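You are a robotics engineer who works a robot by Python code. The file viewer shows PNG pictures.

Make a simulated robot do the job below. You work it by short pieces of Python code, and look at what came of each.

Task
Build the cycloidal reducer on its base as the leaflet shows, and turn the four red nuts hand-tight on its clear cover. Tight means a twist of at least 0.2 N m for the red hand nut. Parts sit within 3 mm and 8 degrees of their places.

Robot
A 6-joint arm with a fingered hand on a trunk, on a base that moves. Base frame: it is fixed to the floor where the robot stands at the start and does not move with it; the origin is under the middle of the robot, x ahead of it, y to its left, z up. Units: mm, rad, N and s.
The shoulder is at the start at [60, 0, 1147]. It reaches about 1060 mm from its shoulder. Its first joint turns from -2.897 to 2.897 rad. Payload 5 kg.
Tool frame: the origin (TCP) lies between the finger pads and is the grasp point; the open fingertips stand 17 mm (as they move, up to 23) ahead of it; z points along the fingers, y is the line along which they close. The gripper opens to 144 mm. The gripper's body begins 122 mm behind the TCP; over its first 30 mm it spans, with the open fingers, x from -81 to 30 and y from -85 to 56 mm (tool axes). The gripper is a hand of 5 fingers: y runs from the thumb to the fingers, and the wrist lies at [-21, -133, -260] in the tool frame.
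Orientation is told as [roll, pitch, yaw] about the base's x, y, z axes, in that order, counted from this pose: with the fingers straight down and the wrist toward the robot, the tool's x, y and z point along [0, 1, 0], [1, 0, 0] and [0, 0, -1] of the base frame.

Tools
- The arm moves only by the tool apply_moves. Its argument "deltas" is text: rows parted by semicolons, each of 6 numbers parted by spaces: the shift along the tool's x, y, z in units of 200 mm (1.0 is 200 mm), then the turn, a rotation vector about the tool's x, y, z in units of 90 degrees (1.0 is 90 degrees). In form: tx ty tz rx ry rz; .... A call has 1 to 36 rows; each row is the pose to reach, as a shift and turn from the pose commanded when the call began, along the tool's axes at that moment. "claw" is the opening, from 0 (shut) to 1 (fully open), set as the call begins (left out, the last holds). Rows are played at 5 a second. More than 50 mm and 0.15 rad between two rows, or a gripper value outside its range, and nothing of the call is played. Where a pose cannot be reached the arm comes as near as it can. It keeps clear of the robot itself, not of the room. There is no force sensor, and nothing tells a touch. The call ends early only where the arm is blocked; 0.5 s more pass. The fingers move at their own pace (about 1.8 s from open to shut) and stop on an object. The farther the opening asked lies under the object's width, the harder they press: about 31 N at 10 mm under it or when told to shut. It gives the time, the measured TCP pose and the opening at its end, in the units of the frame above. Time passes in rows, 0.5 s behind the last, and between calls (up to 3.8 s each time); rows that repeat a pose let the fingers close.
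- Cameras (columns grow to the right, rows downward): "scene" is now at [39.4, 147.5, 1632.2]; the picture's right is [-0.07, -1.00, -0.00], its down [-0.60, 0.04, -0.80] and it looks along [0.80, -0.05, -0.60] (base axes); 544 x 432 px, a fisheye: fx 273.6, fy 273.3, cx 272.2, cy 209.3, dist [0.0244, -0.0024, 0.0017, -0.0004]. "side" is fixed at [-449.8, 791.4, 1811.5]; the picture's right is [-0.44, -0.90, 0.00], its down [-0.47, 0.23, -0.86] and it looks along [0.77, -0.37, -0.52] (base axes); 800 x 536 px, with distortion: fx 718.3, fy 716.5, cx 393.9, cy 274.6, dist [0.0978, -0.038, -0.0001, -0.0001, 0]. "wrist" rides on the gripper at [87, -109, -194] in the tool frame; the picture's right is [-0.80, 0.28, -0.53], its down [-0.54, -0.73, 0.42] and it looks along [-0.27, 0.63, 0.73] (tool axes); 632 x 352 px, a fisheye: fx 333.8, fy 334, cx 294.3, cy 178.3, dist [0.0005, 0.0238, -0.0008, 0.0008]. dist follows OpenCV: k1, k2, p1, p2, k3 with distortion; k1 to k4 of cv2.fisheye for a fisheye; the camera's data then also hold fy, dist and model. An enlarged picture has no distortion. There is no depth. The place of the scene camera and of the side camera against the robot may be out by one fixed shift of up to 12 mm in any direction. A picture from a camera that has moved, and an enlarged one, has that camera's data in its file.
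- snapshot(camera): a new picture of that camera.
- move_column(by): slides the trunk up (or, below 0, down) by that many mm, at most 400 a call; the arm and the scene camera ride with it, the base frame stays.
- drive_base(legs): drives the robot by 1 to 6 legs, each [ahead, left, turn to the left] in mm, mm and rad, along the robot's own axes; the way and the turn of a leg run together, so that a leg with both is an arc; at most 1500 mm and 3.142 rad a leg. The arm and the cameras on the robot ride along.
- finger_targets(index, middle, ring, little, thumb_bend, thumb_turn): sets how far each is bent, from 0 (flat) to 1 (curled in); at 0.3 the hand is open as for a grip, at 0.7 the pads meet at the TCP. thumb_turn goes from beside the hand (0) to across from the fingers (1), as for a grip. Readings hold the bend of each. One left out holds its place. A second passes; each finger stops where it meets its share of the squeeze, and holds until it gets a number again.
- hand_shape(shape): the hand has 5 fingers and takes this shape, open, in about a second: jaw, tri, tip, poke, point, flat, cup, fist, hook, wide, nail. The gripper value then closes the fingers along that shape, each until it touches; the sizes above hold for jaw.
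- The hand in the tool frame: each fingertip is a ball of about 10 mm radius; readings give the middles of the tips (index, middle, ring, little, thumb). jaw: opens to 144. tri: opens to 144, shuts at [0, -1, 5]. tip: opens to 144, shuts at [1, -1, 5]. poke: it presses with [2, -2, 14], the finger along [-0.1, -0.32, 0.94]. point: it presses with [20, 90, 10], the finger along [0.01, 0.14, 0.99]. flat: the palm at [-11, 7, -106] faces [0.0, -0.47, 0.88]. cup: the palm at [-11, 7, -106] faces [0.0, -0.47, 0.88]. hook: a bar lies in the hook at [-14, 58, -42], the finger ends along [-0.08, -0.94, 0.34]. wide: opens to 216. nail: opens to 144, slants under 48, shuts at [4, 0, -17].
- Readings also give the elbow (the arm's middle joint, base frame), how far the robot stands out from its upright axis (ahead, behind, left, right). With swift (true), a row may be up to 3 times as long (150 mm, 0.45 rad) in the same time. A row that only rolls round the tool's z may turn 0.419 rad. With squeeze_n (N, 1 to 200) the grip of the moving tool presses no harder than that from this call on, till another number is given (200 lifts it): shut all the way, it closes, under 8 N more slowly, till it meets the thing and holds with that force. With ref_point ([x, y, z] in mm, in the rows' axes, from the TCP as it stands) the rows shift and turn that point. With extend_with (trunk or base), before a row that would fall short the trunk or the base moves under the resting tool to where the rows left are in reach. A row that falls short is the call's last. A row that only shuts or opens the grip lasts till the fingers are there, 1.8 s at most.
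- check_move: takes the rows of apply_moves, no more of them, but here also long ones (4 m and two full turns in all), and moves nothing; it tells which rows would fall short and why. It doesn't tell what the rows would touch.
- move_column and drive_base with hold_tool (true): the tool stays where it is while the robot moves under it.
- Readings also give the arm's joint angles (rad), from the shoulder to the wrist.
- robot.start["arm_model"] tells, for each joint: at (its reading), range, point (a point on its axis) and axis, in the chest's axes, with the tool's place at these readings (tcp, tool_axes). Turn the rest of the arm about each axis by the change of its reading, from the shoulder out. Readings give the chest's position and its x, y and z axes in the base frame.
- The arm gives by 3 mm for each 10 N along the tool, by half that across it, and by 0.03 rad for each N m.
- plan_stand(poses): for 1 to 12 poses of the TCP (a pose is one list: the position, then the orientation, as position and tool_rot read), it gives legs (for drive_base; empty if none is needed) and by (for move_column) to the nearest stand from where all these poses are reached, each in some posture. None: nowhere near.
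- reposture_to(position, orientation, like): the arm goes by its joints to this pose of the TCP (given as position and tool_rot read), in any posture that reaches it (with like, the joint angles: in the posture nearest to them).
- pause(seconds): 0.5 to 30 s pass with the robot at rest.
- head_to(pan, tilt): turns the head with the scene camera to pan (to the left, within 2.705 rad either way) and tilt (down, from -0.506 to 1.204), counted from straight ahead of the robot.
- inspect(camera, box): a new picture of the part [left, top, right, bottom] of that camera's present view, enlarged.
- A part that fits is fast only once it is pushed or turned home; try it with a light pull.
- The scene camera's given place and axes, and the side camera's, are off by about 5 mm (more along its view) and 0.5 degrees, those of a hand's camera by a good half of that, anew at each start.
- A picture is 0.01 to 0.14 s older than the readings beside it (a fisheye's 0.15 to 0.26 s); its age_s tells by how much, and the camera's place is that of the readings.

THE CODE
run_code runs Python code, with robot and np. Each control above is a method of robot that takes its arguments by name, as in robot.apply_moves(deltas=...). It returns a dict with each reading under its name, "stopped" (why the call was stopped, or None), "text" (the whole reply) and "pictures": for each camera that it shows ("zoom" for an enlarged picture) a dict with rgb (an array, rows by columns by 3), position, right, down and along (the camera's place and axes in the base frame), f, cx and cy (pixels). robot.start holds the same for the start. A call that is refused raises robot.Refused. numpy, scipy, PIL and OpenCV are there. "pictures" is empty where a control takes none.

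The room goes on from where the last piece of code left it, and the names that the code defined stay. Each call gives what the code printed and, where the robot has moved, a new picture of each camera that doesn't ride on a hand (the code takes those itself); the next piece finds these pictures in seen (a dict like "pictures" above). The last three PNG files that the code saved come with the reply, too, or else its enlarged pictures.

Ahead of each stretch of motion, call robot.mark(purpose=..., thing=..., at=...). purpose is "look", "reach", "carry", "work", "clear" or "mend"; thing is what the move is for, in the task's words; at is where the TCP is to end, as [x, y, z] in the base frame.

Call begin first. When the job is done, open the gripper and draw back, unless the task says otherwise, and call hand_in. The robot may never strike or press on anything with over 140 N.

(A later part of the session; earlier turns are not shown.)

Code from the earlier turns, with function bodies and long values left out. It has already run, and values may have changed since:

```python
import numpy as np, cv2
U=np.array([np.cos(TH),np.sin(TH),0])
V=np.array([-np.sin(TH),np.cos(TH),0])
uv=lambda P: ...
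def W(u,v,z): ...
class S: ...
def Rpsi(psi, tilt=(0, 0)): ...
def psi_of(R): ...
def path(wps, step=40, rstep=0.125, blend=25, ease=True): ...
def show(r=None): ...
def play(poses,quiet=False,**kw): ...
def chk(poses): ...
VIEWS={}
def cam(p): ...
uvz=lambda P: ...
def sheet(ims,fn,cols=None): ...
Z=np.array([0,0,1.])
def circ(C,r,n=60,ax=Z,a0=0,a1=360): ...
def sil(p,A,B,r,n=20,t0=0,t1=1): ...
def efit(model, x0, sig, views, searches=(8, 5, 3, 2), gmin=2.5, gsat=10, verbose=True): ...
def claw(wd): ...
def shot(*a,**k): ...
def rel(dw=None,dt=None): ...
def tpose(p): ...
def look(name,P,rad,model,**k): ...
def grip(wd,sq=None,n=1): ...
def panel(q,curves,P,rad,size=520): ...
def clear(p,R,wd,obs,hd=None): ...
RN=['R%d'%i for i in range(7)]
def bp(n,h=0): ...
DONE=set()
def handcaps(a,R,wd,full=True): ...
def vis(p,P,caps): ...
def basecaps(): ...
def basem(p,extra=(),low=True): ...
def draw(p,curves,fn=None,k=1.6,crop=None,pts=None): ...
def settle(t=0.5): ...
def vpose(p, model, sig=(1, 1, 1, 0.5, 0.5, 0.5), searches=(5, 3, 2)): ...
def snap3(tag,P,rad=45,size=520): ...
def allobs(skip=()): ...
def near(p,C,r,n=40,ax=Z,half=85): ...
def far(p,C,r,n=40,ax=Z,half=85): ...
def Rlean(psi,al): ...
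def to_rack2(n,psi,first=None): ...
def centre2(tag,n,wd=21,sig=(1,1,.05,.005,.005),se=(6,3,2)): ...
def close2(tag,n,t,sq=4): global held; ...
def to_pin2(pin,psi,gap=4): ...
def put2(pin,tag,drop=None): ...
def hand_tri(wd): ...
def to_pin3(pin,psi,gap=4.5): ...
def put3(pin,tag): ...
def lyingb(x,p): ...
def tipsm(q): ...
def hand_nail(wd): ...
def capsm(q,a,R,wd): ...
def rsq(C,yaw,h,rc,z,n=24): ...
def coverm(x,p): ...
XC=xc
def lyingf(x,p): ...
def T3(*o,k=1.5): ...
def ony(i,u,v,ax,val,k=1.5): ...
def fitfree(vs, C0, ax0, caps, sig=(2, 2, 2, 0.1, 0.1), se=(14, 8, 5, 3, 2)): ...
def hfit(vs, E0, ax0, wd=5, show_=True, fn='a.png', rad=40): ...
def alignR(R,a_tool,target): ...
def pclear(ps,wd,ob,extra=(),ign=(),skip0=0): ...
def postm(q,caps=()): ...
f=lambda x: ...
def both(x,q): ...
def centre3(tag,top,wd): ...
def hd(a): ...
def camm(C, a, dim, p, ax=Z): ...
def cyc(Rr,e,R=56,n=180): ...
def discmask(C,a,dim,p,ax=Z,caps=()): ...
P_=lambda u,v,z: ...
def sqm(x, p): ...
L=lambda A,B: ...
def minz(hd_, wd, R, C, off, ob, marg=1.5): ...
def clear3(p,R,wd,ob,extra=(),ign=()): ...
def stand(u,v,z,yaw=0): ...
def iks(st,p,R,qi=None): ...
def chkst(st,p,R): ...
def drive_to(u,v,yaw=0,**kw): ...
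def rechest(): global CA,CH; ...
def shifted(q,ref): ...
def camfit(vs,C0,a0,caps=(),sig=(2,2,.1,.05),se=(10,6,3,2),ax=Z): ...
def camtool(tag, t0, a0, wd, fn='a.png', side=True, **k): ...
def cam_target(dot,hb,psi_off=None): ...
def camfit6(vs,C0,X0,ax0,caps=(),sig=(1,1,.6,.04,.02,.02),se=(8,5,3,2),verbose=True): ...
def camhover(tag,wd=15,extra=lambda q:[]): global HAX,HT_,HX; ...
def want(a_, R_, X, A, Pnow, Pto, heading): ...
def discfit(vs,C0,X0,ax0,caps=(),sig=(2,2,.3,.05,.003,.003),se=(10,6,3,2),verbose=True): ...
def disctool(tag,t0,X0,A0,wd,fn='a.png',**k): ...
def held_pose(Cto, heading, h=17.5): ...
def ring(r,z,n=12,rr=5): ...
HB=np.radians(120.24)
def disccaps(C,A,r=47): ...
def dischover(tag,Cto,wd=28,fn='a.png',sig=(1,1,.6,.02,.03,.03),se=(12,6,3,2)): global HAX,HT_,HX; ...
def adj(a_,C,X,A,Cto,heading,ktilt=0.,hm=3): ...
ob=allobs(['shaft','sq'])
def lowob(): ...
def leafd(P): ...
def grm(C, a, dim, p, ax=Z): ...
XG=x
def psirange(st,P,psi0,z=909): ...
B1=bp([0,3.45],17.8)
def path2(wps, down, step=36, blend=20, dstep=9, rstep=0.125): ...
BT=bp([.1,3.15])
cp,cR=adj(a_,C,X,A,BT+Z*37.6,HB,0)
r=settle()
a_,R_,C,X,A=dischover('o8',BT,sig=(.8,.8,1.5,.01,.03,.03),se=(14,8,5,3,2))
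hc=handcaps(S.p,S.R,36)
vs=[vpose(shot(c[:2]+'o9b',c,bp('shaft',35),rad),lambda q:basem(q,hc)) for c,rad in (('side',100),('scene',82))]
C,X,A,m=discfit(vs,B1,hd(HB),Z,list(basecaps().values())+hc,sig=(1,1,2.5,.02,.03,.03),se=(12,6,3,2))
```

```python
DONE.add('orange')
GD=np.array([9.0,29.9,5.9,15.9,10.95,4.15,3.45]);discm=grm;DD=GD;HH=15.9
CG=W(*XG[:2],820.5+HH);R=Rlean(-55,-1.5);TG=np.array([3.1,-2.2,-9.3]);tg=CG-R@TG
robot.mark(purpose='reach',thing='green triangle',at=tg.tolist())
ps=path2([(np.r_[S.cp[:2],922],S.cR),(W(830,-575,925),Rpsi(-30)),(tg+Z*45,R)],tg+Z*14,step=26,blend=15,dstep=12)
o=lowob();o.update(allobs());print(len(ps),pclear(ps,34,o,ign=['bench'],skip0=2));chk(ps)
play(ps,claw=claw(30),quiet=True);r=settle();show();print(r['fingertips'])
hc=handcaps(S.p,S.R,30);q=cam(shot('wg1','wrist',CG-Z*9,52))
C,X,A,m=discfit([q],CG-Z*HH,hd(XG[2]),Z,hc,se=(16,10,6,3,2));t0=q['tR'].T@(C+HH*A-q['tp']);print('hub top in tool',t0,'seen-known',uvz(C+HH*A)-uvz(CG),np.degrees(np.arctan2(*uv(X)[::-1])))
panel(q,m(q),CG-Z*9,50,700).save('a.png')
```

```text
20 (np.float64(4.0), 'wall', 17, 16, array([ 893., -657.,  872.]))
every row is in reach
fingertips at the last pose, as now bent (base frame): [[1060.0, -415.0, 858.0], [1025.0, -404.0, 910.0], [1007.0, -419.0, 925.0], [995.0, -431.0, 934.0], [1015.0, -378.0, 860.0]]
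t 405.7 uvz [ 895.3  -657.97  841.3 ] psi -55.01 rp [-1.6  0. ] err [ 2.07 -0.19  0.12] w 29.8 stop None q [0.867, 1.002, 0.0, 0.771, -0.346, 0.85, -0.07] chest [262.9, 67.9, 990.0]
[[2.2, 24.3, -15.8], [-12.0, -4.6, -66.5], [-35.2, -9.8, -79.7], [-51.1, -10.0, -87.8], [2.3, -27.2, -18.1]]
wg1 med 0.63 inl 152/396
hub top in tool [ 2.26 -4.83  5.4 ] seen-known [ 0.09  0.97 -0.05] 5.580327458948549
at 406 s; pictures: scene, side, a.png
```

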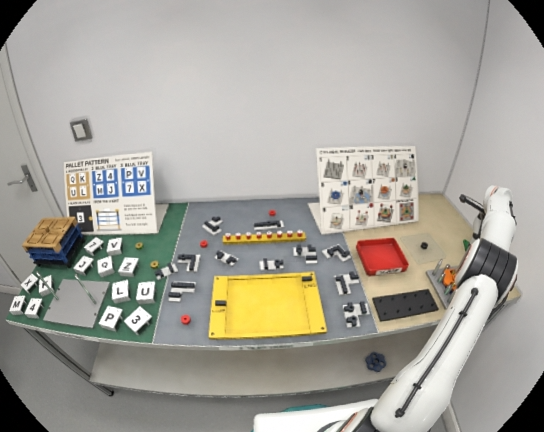

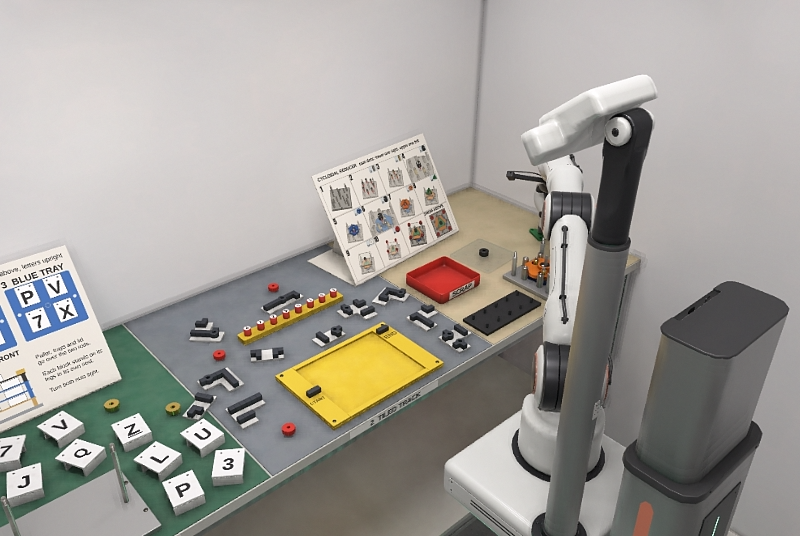

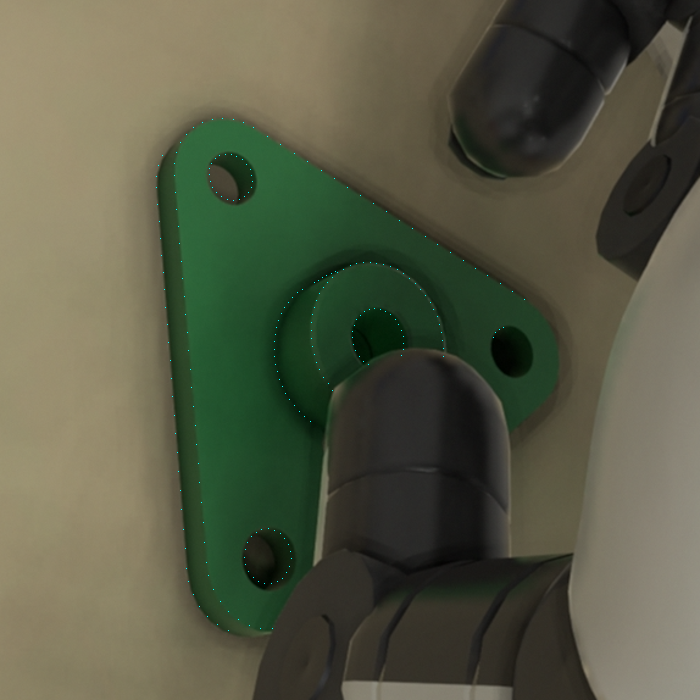

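```python
M_=discmask(C,X,DD,q,A,hc);aG=np.arctan2(*uv(X)[::-1])
x=efit(lambda x,p:list(zip(grm(C+U*x[0]+V*x[1]+Z*x[10],x[2],x[3:10],p)[0],M_)),np.r_[0,0,aG,GD,0],[2,2,.1,.5,.1,.5,.5,.5,.5,.5,1],[q],(5,3,2),gmin=1,gsat=5);print(x);GD=DD=x[3:10].copy();HH=GD[3]
C=C+U*x[0]+V*x[1]+Z*x[10];t0=q['tR'].T@(C+HH*A-q['tp']);print(t0)
def disctool(tag,t0,X0,A0,wd,fn='a.png',rad=60,**k):
    hc=[(x,y,r-.5) for x,y,r in handcaps(S.p,S.R,wd)];C0=S.p+S.R@t0;q=cam(shot('w'+tag,'wrist',C0-Z*9,rad+2));a,R=q['tp'],q['tR'];A0=R@A0;C0=a+R@t0
    C,X,A,m=discfit([q],C0-HH*A0,R@X0,A0,hc,**k);t=R.T@(C+HH*A-a);print('hub top in tool',t,'z',(C+HH*A)[2],'tilt',uv(A)*57.3,'heading',np.degrees(np.arctan2(*uv(X)[::-1])))
    panel(q,m(q),C+Z*9,rad,700).save(fn);return t,R.T@X,R.T@A
HX,HAX=q['tR'].T@X,q['tR'].T@A;d=S.cR@(t0-TG)
play(path([(rel(d*[1,1,.3]),S.cR),(rel(d),S.cR)],step=5,blend=2));settle()
HT_,HX,HAX=disctool('g2',TG,HX,HAX,30,'b.png',48,sig=(2,2,1,.02,.003,.003))
assert abs(HT_[0]-3.1)<1.3 and abs(HT_[1]+2.2)<2.5 and -11.5<HT_[2]<-8.2
grip(0,6,2)
robot.mark(purpose='carry',thing='green triangle',at=bp('shaft',43).tolist())
play([(rel(Z*3),S.cR),(rel(Z*8),S.cR),(rel(Z*14),S.cR),(rel(Z*18),S.cR)]);r=settle();print(r['fingertips'])
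HT_,HX,HAX=disctool('g3',HT_,HX,HAX,12,'a.png',48,sig=(2,2,1.5,.03,.08,.08),se=(20,12,6,3,2))
```

```text
wg1 med 0.23 inl 224/396
[-0.25  0.35  0.1   9.13 29.85  5.83 15.77 11.27  4.5   3.89  0.64]
[ 2.24 -5.26  4.89]
t 406.8 uvz [ 890.79 -655.49  826.9 ] psi -55.01 rp [-1.6  0. ] err [ 0.21 -0.   -0.12] w 29.8 stop None q [0.867, 0.993, 0.0, 0.822, -0.335, 0.801, -0.049] chest [262.2, 66.3, 989.3]
wg2 med 0.25 inl 230/396
hub top in tool [ 3.36 -1.64 -9.82] z 836.5747566997743 tilt [0.21 0.19] heading 5.511633481093248
t 409.0 uvz [ 890.79 -655.49  827.4 ] psi -55.01 rp [-1.6  -0.11] err [ 0.21 -0.    0.38] w 12.9 stop None q [0.867, 0.991, 0.0, 0.824, -0.335, 0.799, -0.049] chest [262.1, 66.4, 989.3]
[3.9, 15.4, -15.5] [3.3, -20.3, -17.9]
t 410.2 uvz [ 891.37 -656.79  845.  ] psi -55.01 rp [-1.6  0. ] err [ 1.11 -1.1  -0.02] w 11.9 stop None q [0.869, 0.979, 0.0, 0.803, -0.342, 0.838, -0.066] chest [262.1, 66.4, 989.3]
[[3.8, 14.5, -14.9], [-11.1, -3.5, -83.2], [-36.4, -6.2, -93.7], [-52.8, -7.6, -100.3], [3.3, -20.3, -17.9]]
wg3 med 0.26 inl 195/396
hub top in tool [ 3.35 -2.1  -9.47] z 854.3096975103431 tilt [ 0.46 -0.67] heading 3.3783619301155623
at 411 s; pictures: scene, side, b.png, a.png
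```

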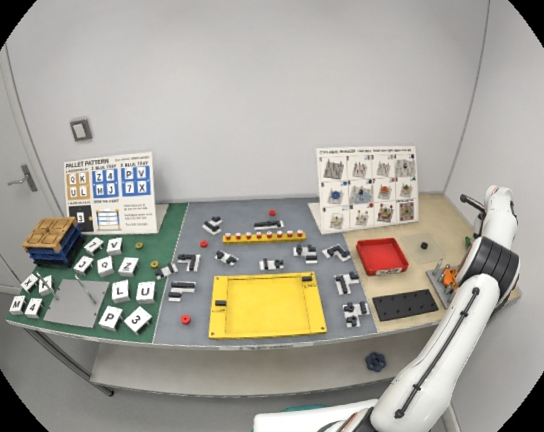

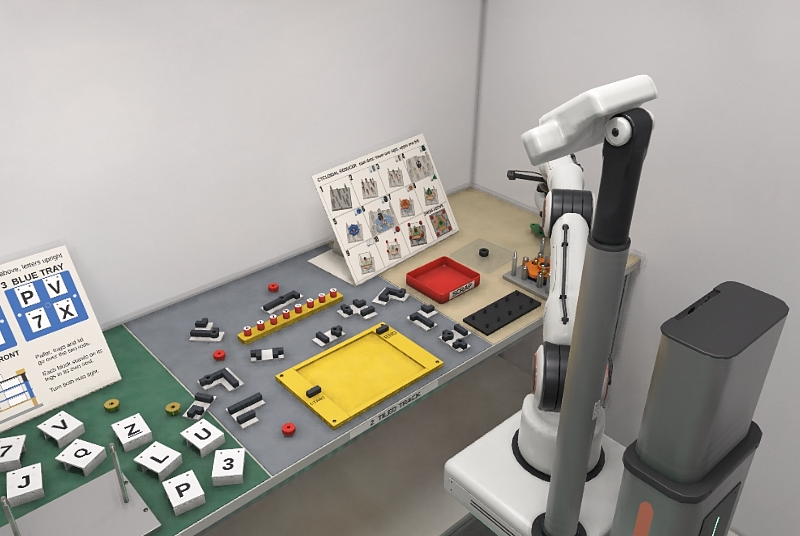

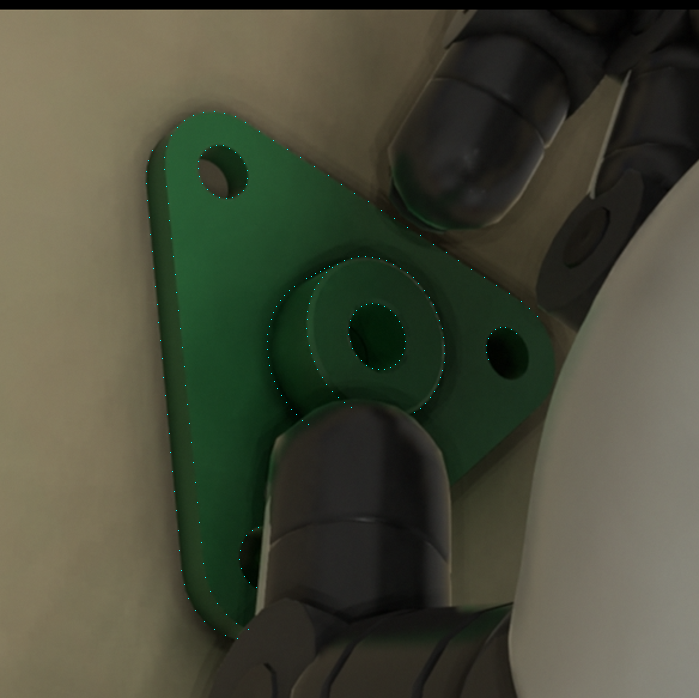

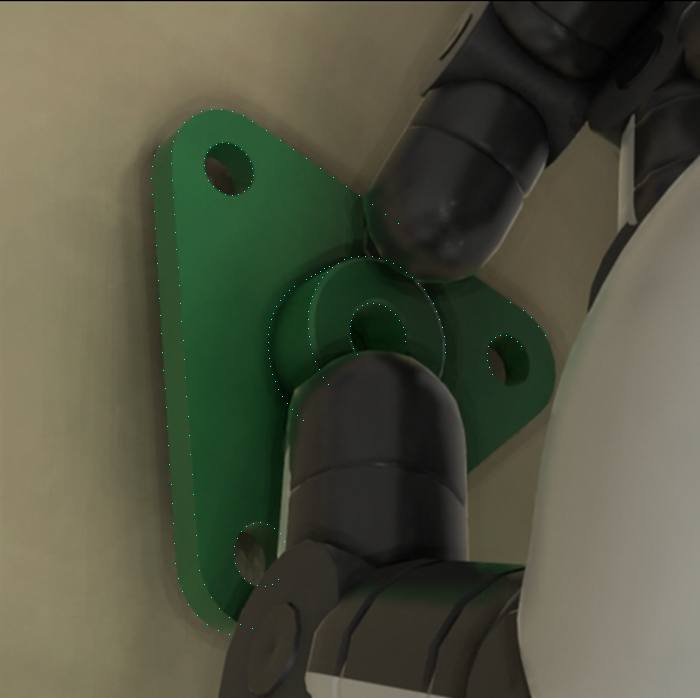

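```python
def held_pose(Cto,heading):
    M0=np.c_[HX,np.cross(HAX,HX),HAX];M1=np.c_[hd(heading),hd(heading+np.pi/2),Z];R=M1@M0.T;return Cto-R@(HT_-HH*HAX),R
HG=np.radians(.24);tg,R=held_pose(bp('shaft',65.2),HG)
ps=path2([(W(885,-648,895),S.cR),(W(830,-578,926),R),(np.r_[tg[:2],921],R)],tg,step=24,blend=14,dstep=7)
o=allobs();ex=ring(36,13);print(len(ps),psi_of(R),pclear(ps[:-3],12,o,ex,ign=['bench']));chk(ps)
play(ps,quiet=True);r=settle();show();print(r['fingertips'])
def tricaps(C,X,A):
    Y=np.cross(A,X);P=[C+3*A+30*(X*np.cos(k)+Y*np.sin(k)) for k in np.radians([0,120,240])]
    return [(P[i],P[i-1],9.5) for i in range(3)]+[(C+3*A,p_,10) for p_ in P]+[(C+6*A,C+8*A,13)]
def rollm(q,caps):
    o=[];bc=basecaps()
    for n in RN:
        c=circ(bp(n,35.2),2.55,14);o.append((c,vis(q,c,list(caps)+[v for k,v in bc.items() if k not in(n,n+'s')])))
    return o
def dischover(tag,Cto,wd=28,fn='a.png',sig=(1,1,.6,.02,.03,.03),se=(12,6,3,2),cams=('side','scene'),rad=50,capf=None):
    global HT_,HAX,HX
    A0=S.R@HAX;C0=S.p+S.R@HT_-HH*A0;hc=handcaps(S.p,S.R,wd);ex=hc+capf(C0,S.R@HX,A0)
    p=look('w'+tag,bp('shaft',42)+S.R@np.array([12,5,0]),112,lambda q:basem(q,ex));a,R=tpose(p);A0=R@HAX;C0=a+R@HT_-HH*A0
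    vs=[cam(shot('wz'+tag,'wrist',C0+Z*2,rad+2))]+[vpose(shot(c[:2]+tag,c,bp('shaft',42),r_),lambda q:basem(q,ex)) for c,r_ in (('side',100),('scene',82))]
    hc=[(x,y,r-.5) for x,y,r in handcaps(a,R,wd)]+[v for k,v in basecaps().items()]
    C,X,A,m=discfit([q for q in vs if q['cam']=='wrist' or q['cam'] in cams],C0,R@HX,A0,hc,sig=sig,se=se);HT_,HAX,HX=R.T@(C+HH*A-a),R.T@A,R.T@X
    print('top in tool',HT_,'tilt',uv(A)*57.3,'heading',np.degrees(np.arctan2(*uv(X)[::-1])),'underside - place',uvz(C)-uvz(Cto),'shifts',vs[1]['shift'],vs[2]['shift'])
    mm=lambda q:list(zip(discm(C,X,DD,q,A)[0],discmask(C,X,DD,q,A,hc)))
    sheet([draw(cam(p),basem(cam(p),ex),None,700/632)]+[panel(q,mm(q)+basem(q,ex),C+Z*(2 if q is vs[0] else -8),r_,700) for q,r_ in zip(vs,(rad,66,66))],fn,2);return a,R,C,X,A
a_,R_,C,X,A=dischover('g4',bp('shaft'),12,cams=(),capf=tricaps)
```

```text
17 -58.045544573265396 (np.float64(6.6), 'wall', 17, 0, array([ 889., -654.,  855.]))
every row is in reach
fingertips at the last pose, as now bent (base frame): [[841.0, -264.0, 920.0], [817.0, -261.0, 989.0], [799.0, -277.0, 999.0], [786.0, -288.0, 1006.0], [815.0, -241.0, 922.0]]
t 414.9 uvz [ 731.18 -466.06  904.7 ] psi -57.76 rp [-1.78 -0.69] err [ 1.27 -0.55  0.13] w 12.0 stop None q [0.85, 0.168, 0.0, 1.918, -0.431, 0.49, 0.269] chest [263.0, 66.7, 989.2]
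[[5.1, 15.9, -15.0], [-12.0, -3.9, -76.8], [-35.5, -7.8, -88.3], [-52.8, -9.5, -96.0], [3.3, -20.3, -17.9]]
wg4 med 0.36 inl 237/300
true [ 731.84 -464.78  904.96] true-cmd [ 1.73  0.41  0.39 -0.78  2.69  6.67] read-cmd [ 1.08 -0.86  0.13] camread-cmd [ 2.03 -0.84  0.77]
wzg4 med 0.32 inl 180/396
top in tool [ 3.65 -1.89 -9.58] tilt [-1.01 -1.44] heading 2.1151259553168575 underside - place [ 2.38  0.81 65.7 ] shifts [-0.38  0.24] [-0.08  0.74]
at 415 s; pictures: scene, side, a.png
```

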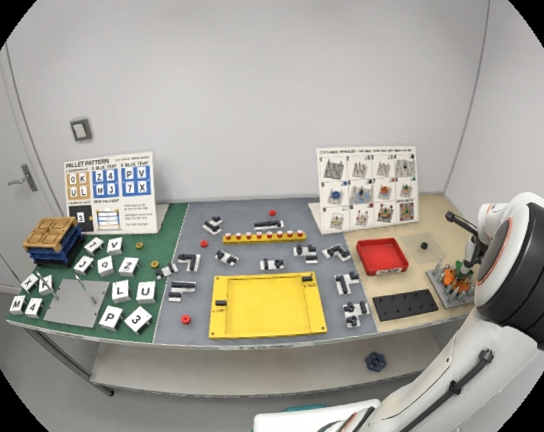

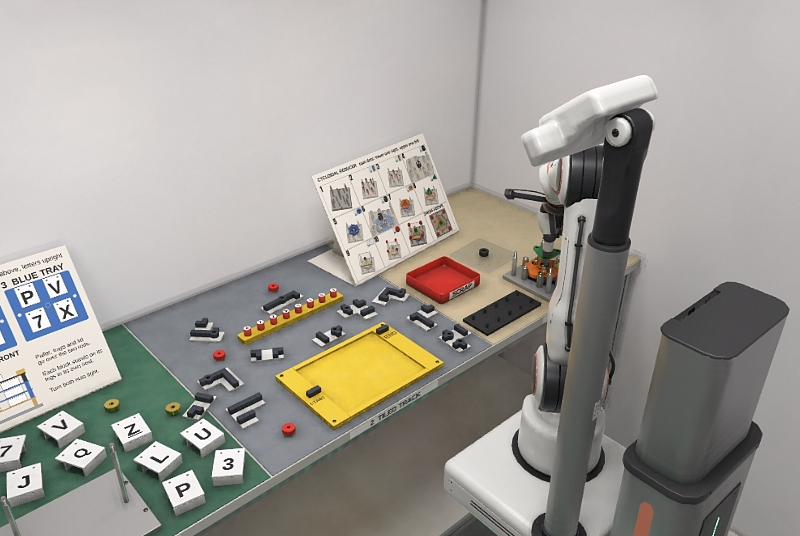

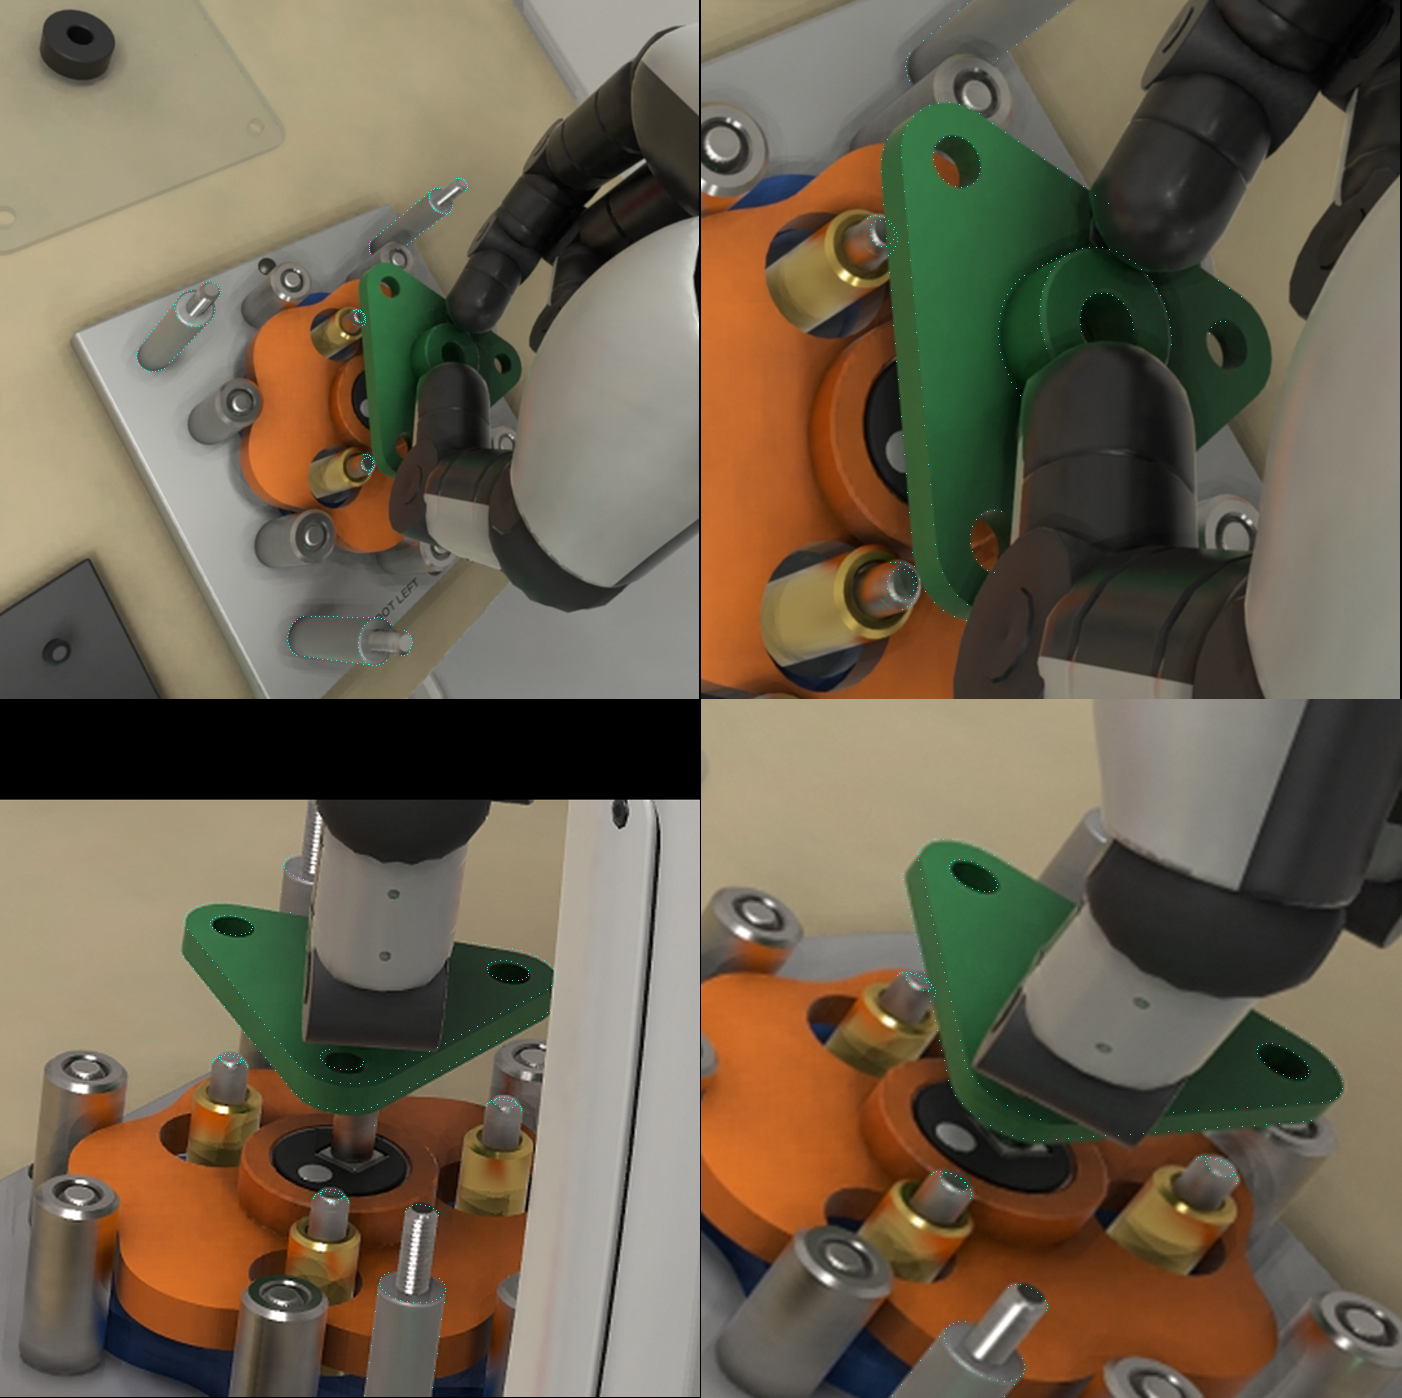

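```python
cp,cR=adj(a_,C,X,A,bp('shaft',63),HG,.8,hm=0)
play([(cp+Z*1.5,cR),(cp,cR)],quiet=True);settle()
a_,R_,C,X,A=dischover('g5',bp('shaft'),12,'b.png',sig=(.8,.8,.6,.015,.015,.015),se=(8,5,3,2),capf=tricaps)
assert np.linalg.norm(uv(C-bp('shaft')))<2
cp,cR=adj(a_,C,X,A,bp('shaft',62),HG,.5,hm=0)
play([(cp,cR),(cp-Z*1.5,cR),(cp-Z*4,cR),(cp-Z*8,cR),(cp-Z*13,cR),(cp-Z*16.3,cR)]);r=settle();print(r['fingertips'])
a_,R_,C,X,A=dischover('g6',bp('shaft'),12,sig=(.8,.8,1.5,.02,.03,.03),se=(12,8,5,3,2),capf=tricaps)
```

```text
wg5 med 0.44 inl 241/300
true [ 728.1  -465.52  902.94] true-cmd [ 0.42  0.28  0.95 -0.88 -0.18 -0.3 ] read-cmd [-0.62 -0.18  1.81] camread-cmd [ 0.67 -0.35  1.23]
wzg5 med 0.53 inl 156/396; sig5 med 0.37 inl 178/396; scg5 med 0.37 inl 159/396
top in tool [ 3.43 -1.59 -8.73] tilt [-1.09 -0.24] heading 0.24938555473122892 underside - place [-1.14 -0.57 62.74] shifts [-0.38  0.27] [-0.27  0.95]
t 417.6 uvz [ 729.5  -466.53  884.5 ] psi -59.88 rp [-3.61 -1.43] err [ 0.94 -1.12 -0.48] w 12.0 stop None q [0.822, 0.187, 0.0, 1.951, -0.628, 0.463, 0.504] chest [263.0, 66.7, 989.2]
[[5.1, 15.9, -15.0], [-12.0, -3.9, -76.8], [-34.9, -7.8, -87.0], [-52.3, -9.9, -95.1], [3.3, -20.3, -17.9]]
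wg6 med 0.25 inl 202/240
true [ 729.77 -465.02  885.21] true-cmd [ 0.88  0.19  0.23 -4.93 -1.73  0.86] read-cmd [ 0.54 -1.2  -0.38] camread-cmd [ 1.42  1.01 -0.63]
wzg6 med 0.31 inl 163/396; sig6 med 0.25 inl 170/396; scg6 med 0.35 inl 156/396
top in tool [ 3.62 -1.93 -9.38] tilt [3.31 1.77] heading 0.5450199518080571 underside - place [-0.59 -0.14 45.63] shifts [-0.35 -0.05] [-0.09  0.65]
at 418 s; pictures: scene, side, b.png, a.png
```

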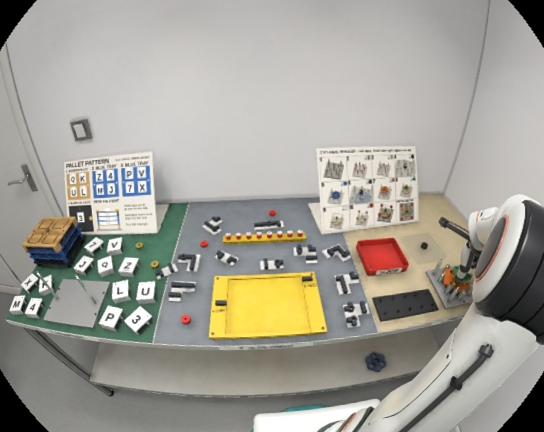

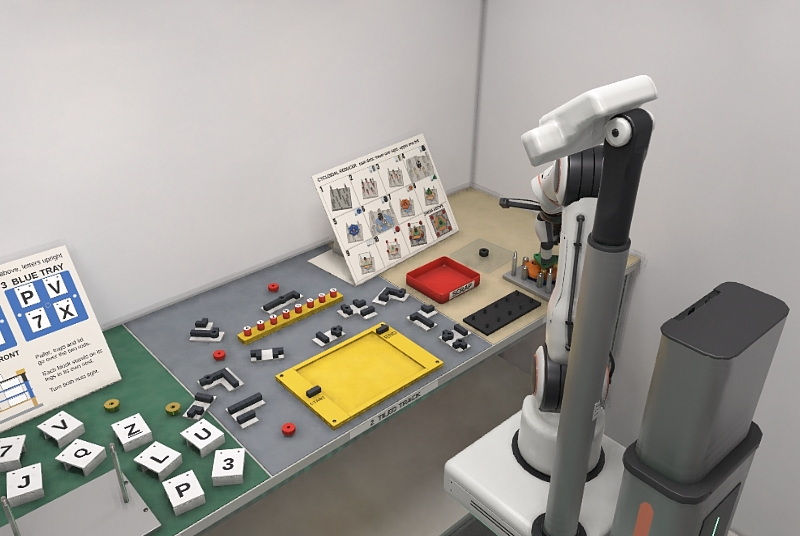

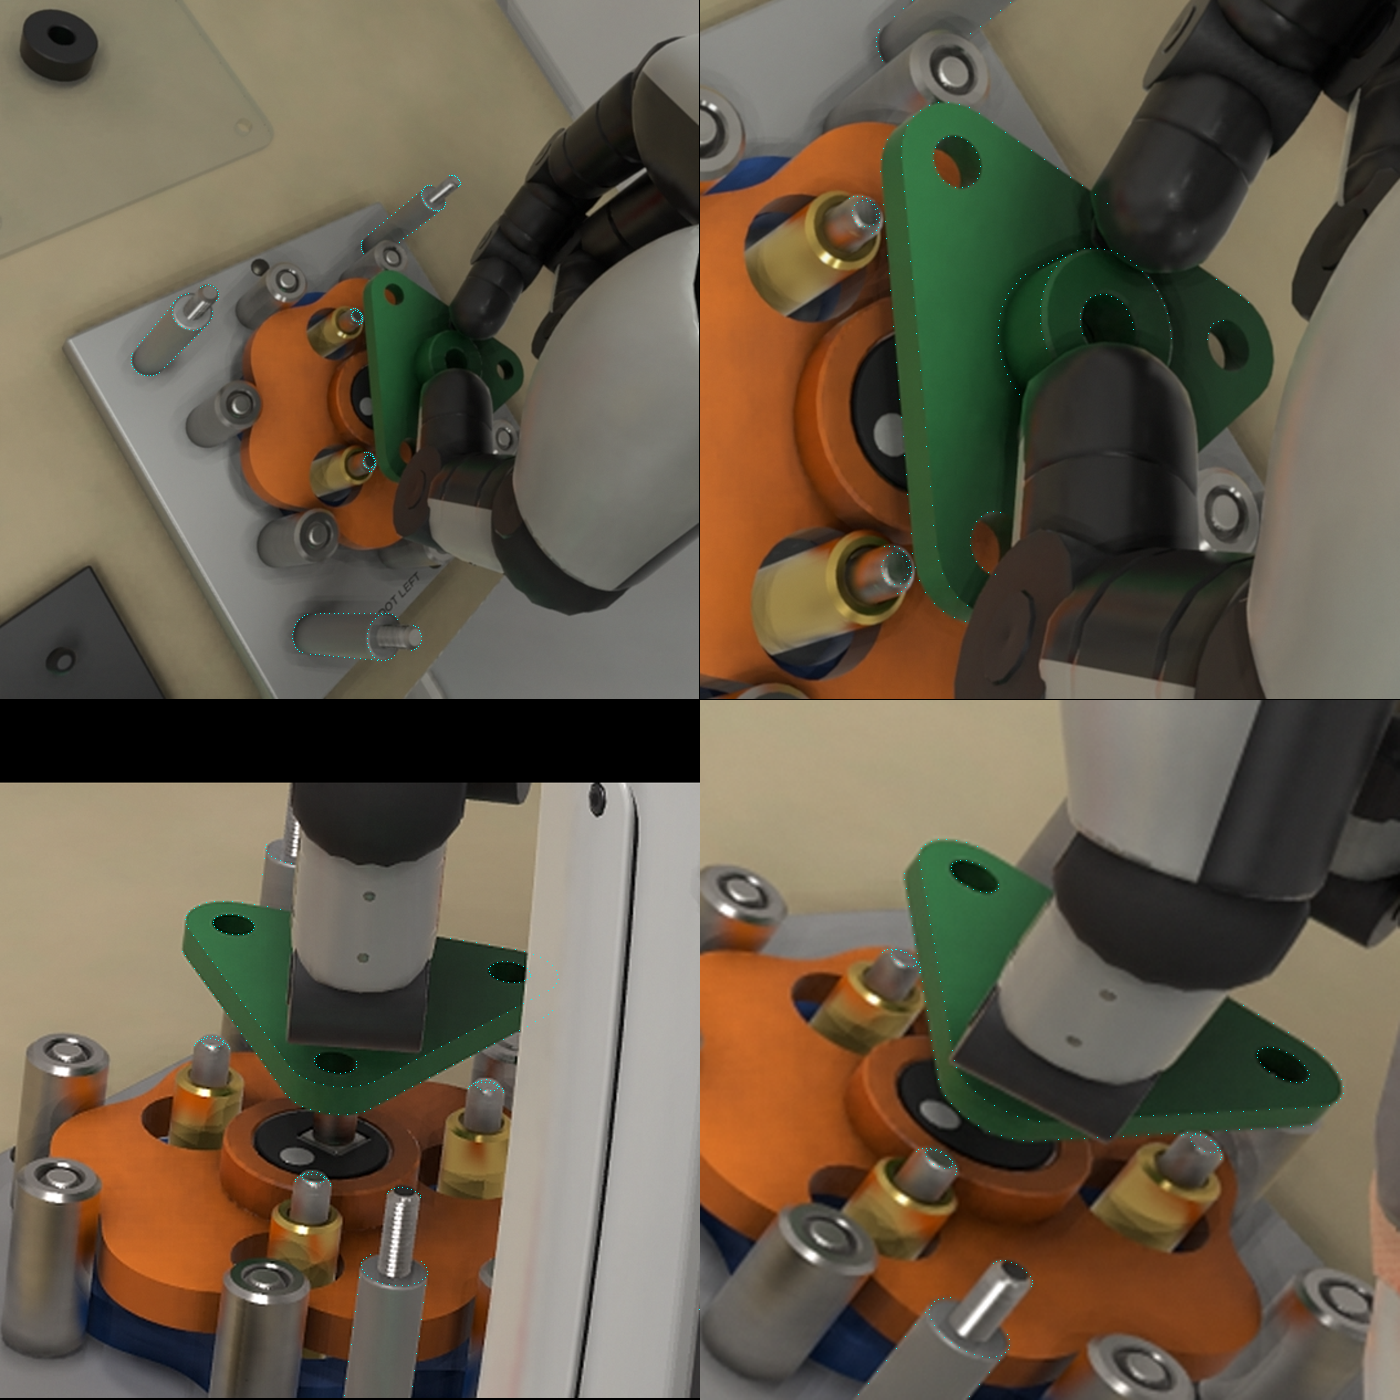

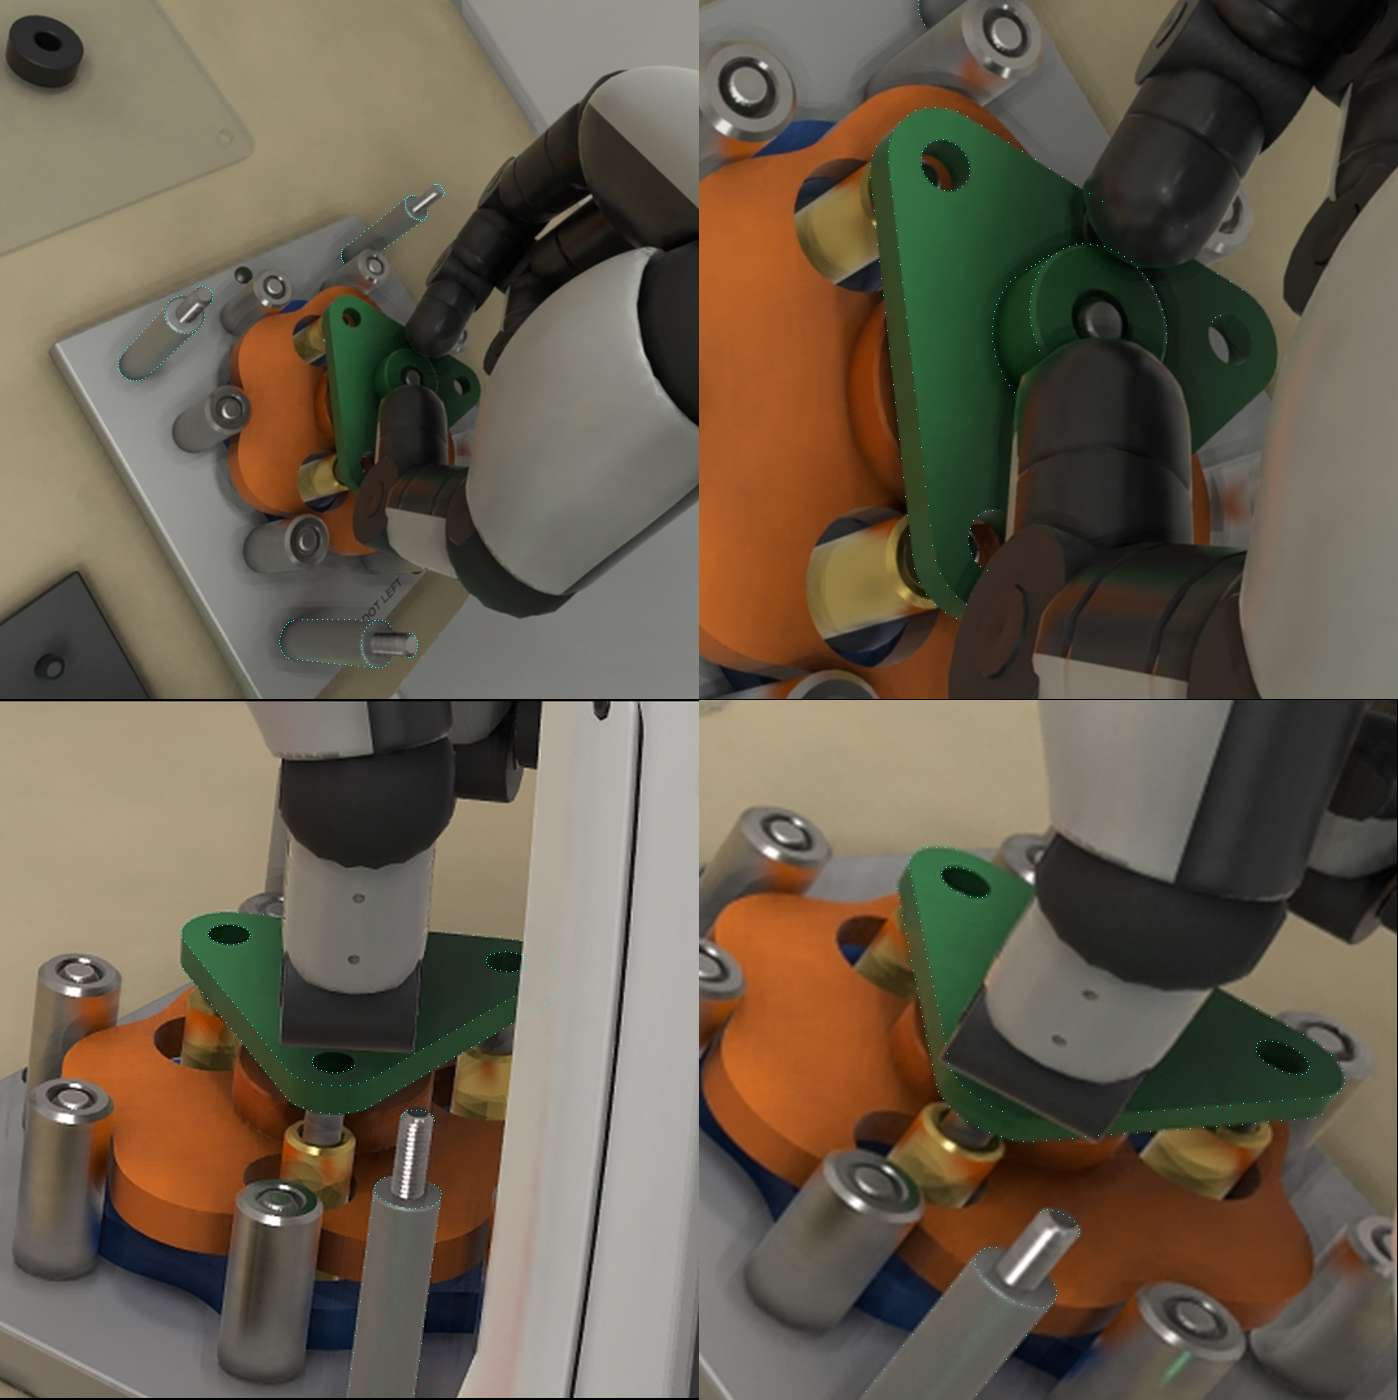

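```python
cp,cR=adj(a_,C,X,A,bp('shaft',44.6),HG,.8,hm=2)
play([(cp,cR),(cp-Z*1.5,cR),(cp-Z*3.5,cR),(cp-Z*6,cR),(cp-Z*8,cR)]);print(S.r['fingertips'])
assert abs(S.p[2]-S.cp[2])<2.5
robot.mark(purpose='clear',thing='green triangle',at=np.r_[S.cp[:2],920].tolist())
grip(24,200)
VN=snap3('g7',bp('shaft',42),50,620)
hc=handcaps(S.p,S.R,24)
vs=[vpose(shot(c[:2]+'g7b',c,bp('shaft',40),rad),lambda q:basem(q,hc)) for c,rad in (('side',100),('scene',82))]
p=look('wg7',bp('shaft',42)+S.R@np.array([12,5,0]),112,lambda q:basem(q,hc+tricaps(bp('shaft',36),hd(HG),Z)))
C,X,A,m=discfit(vs+[cam(VIEWS['wrg7'])],bp('shaft',36),hd(HG),Z,list(basecaps().values())+hc,sig=(1,1,2.5,.02,.03,.03),se=(12,6,3,2));print('green',uvz(C)-uvz(bp('shaft',36)),uv(A)*57.3,np.degrees(np.arctan2(*uv(X)[::-1])))
```

```text
t 419.7 uvz [ 730.55 -466.1   875.7 ] psi -60.57 rp [-0.23 -1.32] err [ 1.6  -0.46 -0.08] w 12.9 stop None q [0.85, 0.195, 0.0, 1.965, -0.506, 0.405, 0.442] chest [262.9, 66.8, 989.2]
[[3.9, 15.7, -15.6], [-11.7, -4.5, -77.1], [-34.9, -7.8, -87.0], [-51.0, -9.9, -95.3], [3.0, -20.5, -16.6]]
t 421.1 uvz [ 730.94 -466.2   875.8 ] psi -60.57 rp [-0.23 -1.32] err [ 2.   -0.46  0.02] w 24.2 stop None q [0.848, 0.195, 0.0, 1.965, -0.508, 0.405, 0.443] chest [263.0, 66.7, 989.2]
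[3.1, 22.8, -15.9] [3.0, -22.9, -16.8]
wg7 med 0.41 inl 205/274
true [ 730.73 -465.32  876.88] true-cmd [ 1.61 -0.08  1.1   0.68 -1.68 -2.33] read-cmd [ 1.81 -0.97  0.02] camread-cmd [2.65 0.26 1.21]
sig7b med 0.47 inl 132/396; scg7b med 0.37 inl 144/396; wrg7 med 0.34 inl 156/396
green [ 0.51 -0.33 -0.05] [0.04 0.24] 0.2866067740783809
at 421 s; pictures: scene, side, a.png
```

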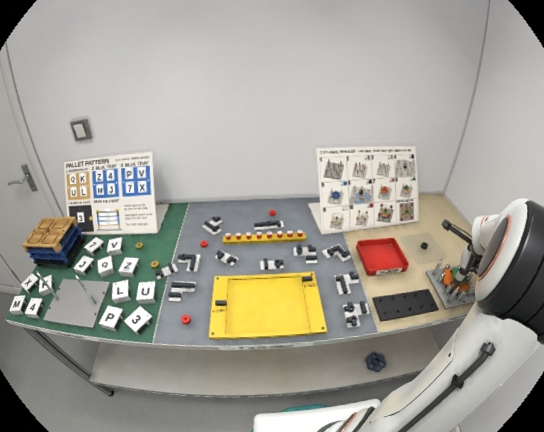

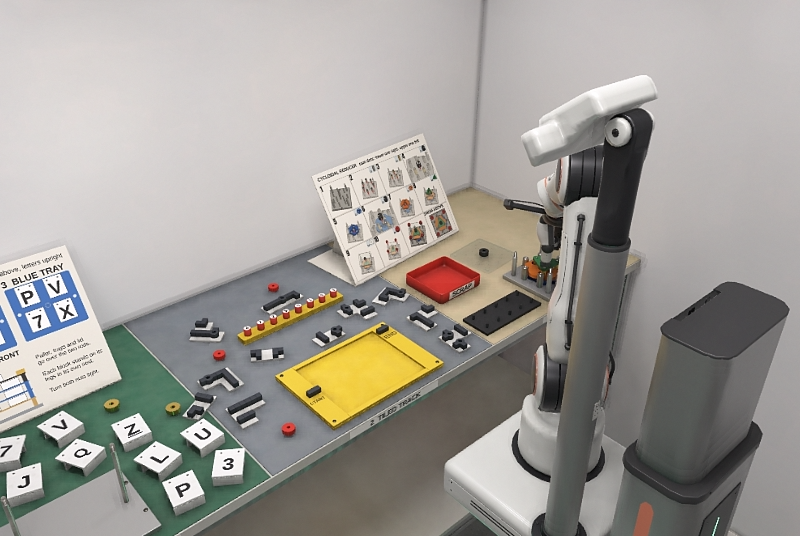

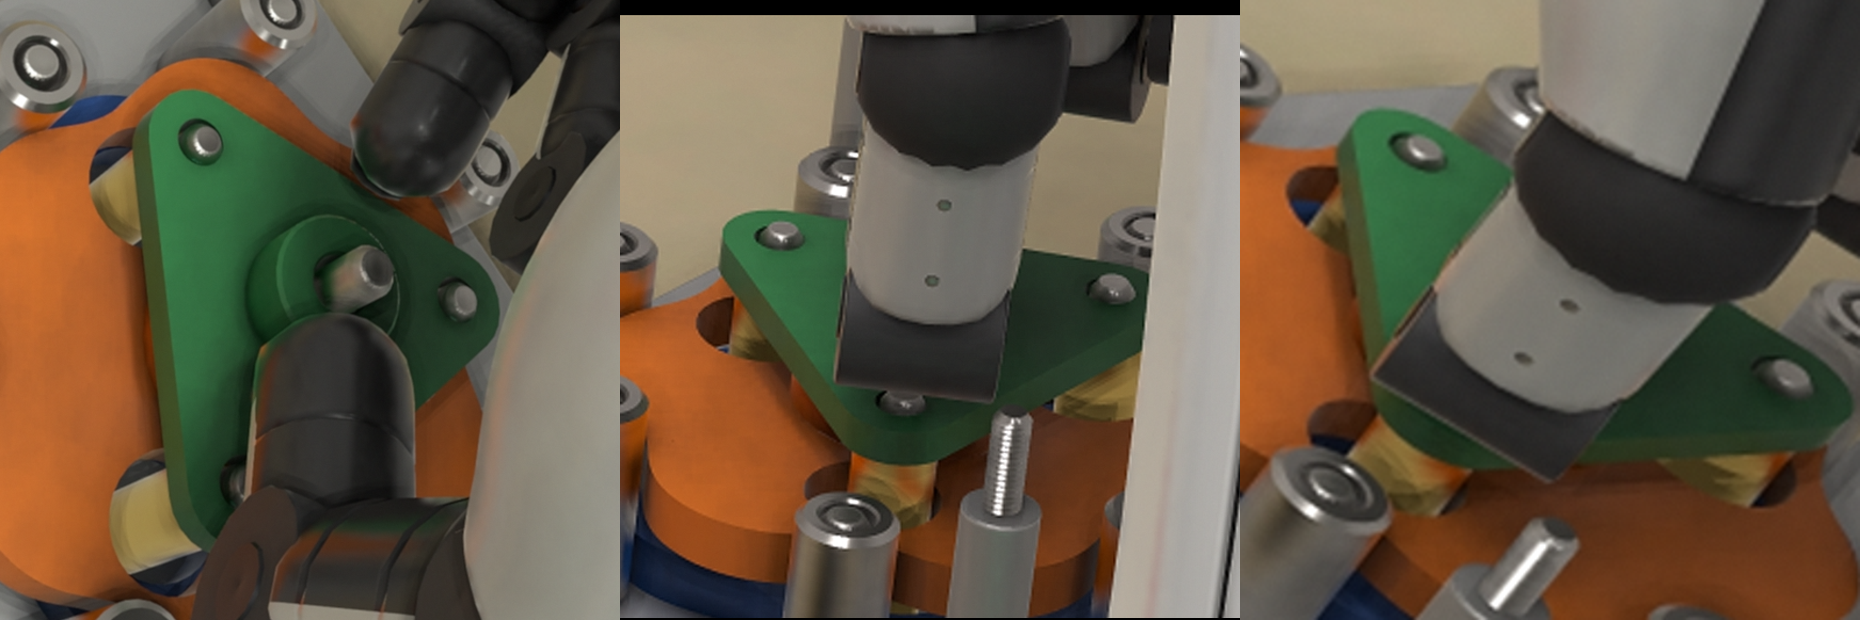

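```python
DONE.add('green')
def covm(C,a,dim,p,ax=Z):
    # C: centre of the cover's underside
    h,rc,t1,t2,rh,rb,rho=dim;X=hd(a) if np.isscalar(a) else a;X=X-ax*np.dot(X,ax);X=X/np.linalg.norm(X);Y=np.cross(ax,X);P=[];N=[]
    for k in range(4):
        r_=1j**k;P+=list(r_*(h+1j*np.linspace(-(h-rc),h-rc,30)));N+=[r_]*30;an=np.exp(1j*np.linspace(.15,np.pi/2-.15,7));P+=list(r_*((h-rc)*(1+1j)+rc*an));N+=list(r_*an)
    P=np.array(P);N=np.array(N);L=lambda c:np.outer(c.real,X)+np.outer(c.imag,Y);o=[C+L(P)+ax*t1,C+L(P)]
    for sx,sy in((1,1),(1,-1),(-1,1),(-1,-1)): o+=[circ(C+56*(sx*X+sy*Y)+ax*t1,rho,20,ax),circ(C+56*(sx*X+sy*Y),rho,20,ax)]
    o+=[far(p,C+ax*t2,rh-.2,30,ax,half=88),near(p,C+ax*t2,rh-.3,30,ax),near(p,C+ax*t1,rh,30,ax,half=80),circ(C+ax*t2,rb,30,ax)]+sil(p,C+ax*t1,C+ax*t2,rh,6,.2,.8)
    return o,None
discmask0=discmask
def discmask(C,a,dim,p,ax=Z,caps=()):
    o,_=covm(C,a,dim,p,ax);return [vis(p,c,list(caps)+([(C+ax*9,C+ax*14,13.5)] if i<10 else [])) for i,c in enumerate(o)]
discm=covm;DD=VD=np.array([68.8,9.9,5.1,18.7,12.7,4.4,3.65]);HH=18.7
CK=W(*XC[:2],820.5+HH);R=Rlean(-45,-1);TK=np.array([3.1,-2.2,-9.8]);tg=CK-R@TK
robot.mark(purpose='reach',thing='clear cover',at=tg.tolist())
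ps=path2([(np.r_[S.cp[:2],918],S.cR),(W(850,-447,920),Rpsi(-49)),(tg+Z*50,R)],tg+Z*14,step=26,blend=15,dstep=13)
o=lowob();o.update(allobs());print(len(ps),pclear(ps,34,o,ign=['bench'],skip0=2));chk(ps)
play(ps,claw=claw(32),quiet=True);r=settle();show();print(r['fingertips'])
hc=handcaps(S.p,S.R,32);q=cam(shot('wv1','wrist',CK-Z*15+S.R@np.array([8,0,0]),100));qz=cam(shot('wv1z','wrist',CK-Z*6,30))
C,X,A,m=discfit([q,qz],CK-Z*HH,hd(XC[2]),Z,hc,se=(14,8,5,3,2));t0=q['tR'].T@(C+HH*A-q['tp']);print('knob top in tool',t0,'seen-known',uvz(C+HH*A)-uvz(CK),np.degrees(np.arctan2(*uv(X)[::-1])))
sheet([draw(q,m(q),None,1.3),draw(qz,m(qz),None,1.3)],'a.png')
```

```text
14 (np.float64(13.4), 'knob', 3, 13, array([ 918., -440.,  843.]))
every row is in reach
fingertips at the last pose, as now bent (base frame): [[1024.0, -192.0, 860.0], [991.0, -189.0, 912.0], [977.0, -207.0, 923.0], [967.0, -220.0, 932.0], [984.0, -169.0, 860.0]]
t 425.5 uvz [ 919.07 -440.67  842.2 ] psi -45.10 rp [-0.97  0.23] err [ 0.86 -0.79 -1.26] w 29.0 stop None q [0.641, 0.557, 0.0, 1.518, -0.377, 0.51, 0.208] chest [263.6, 66.8, 989.2]
[[2.5, 26.3, -16.3], [-13.5, -5.7, -66.5], [-35.3, -10.0, -78.8], [-50.3, -11.8, -88.6], [3.3, -27.7, -16.4]]
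wv1 med 0.31 inl 342/588; wv1z med 0.68 inl 58/588
knob top in tool [ 3.2  -3.33  3.06] seen-known [ 0.15 -0.17  0.92] 5.1891776194530514
at 425 s; pictures: scene, side, a.png
```

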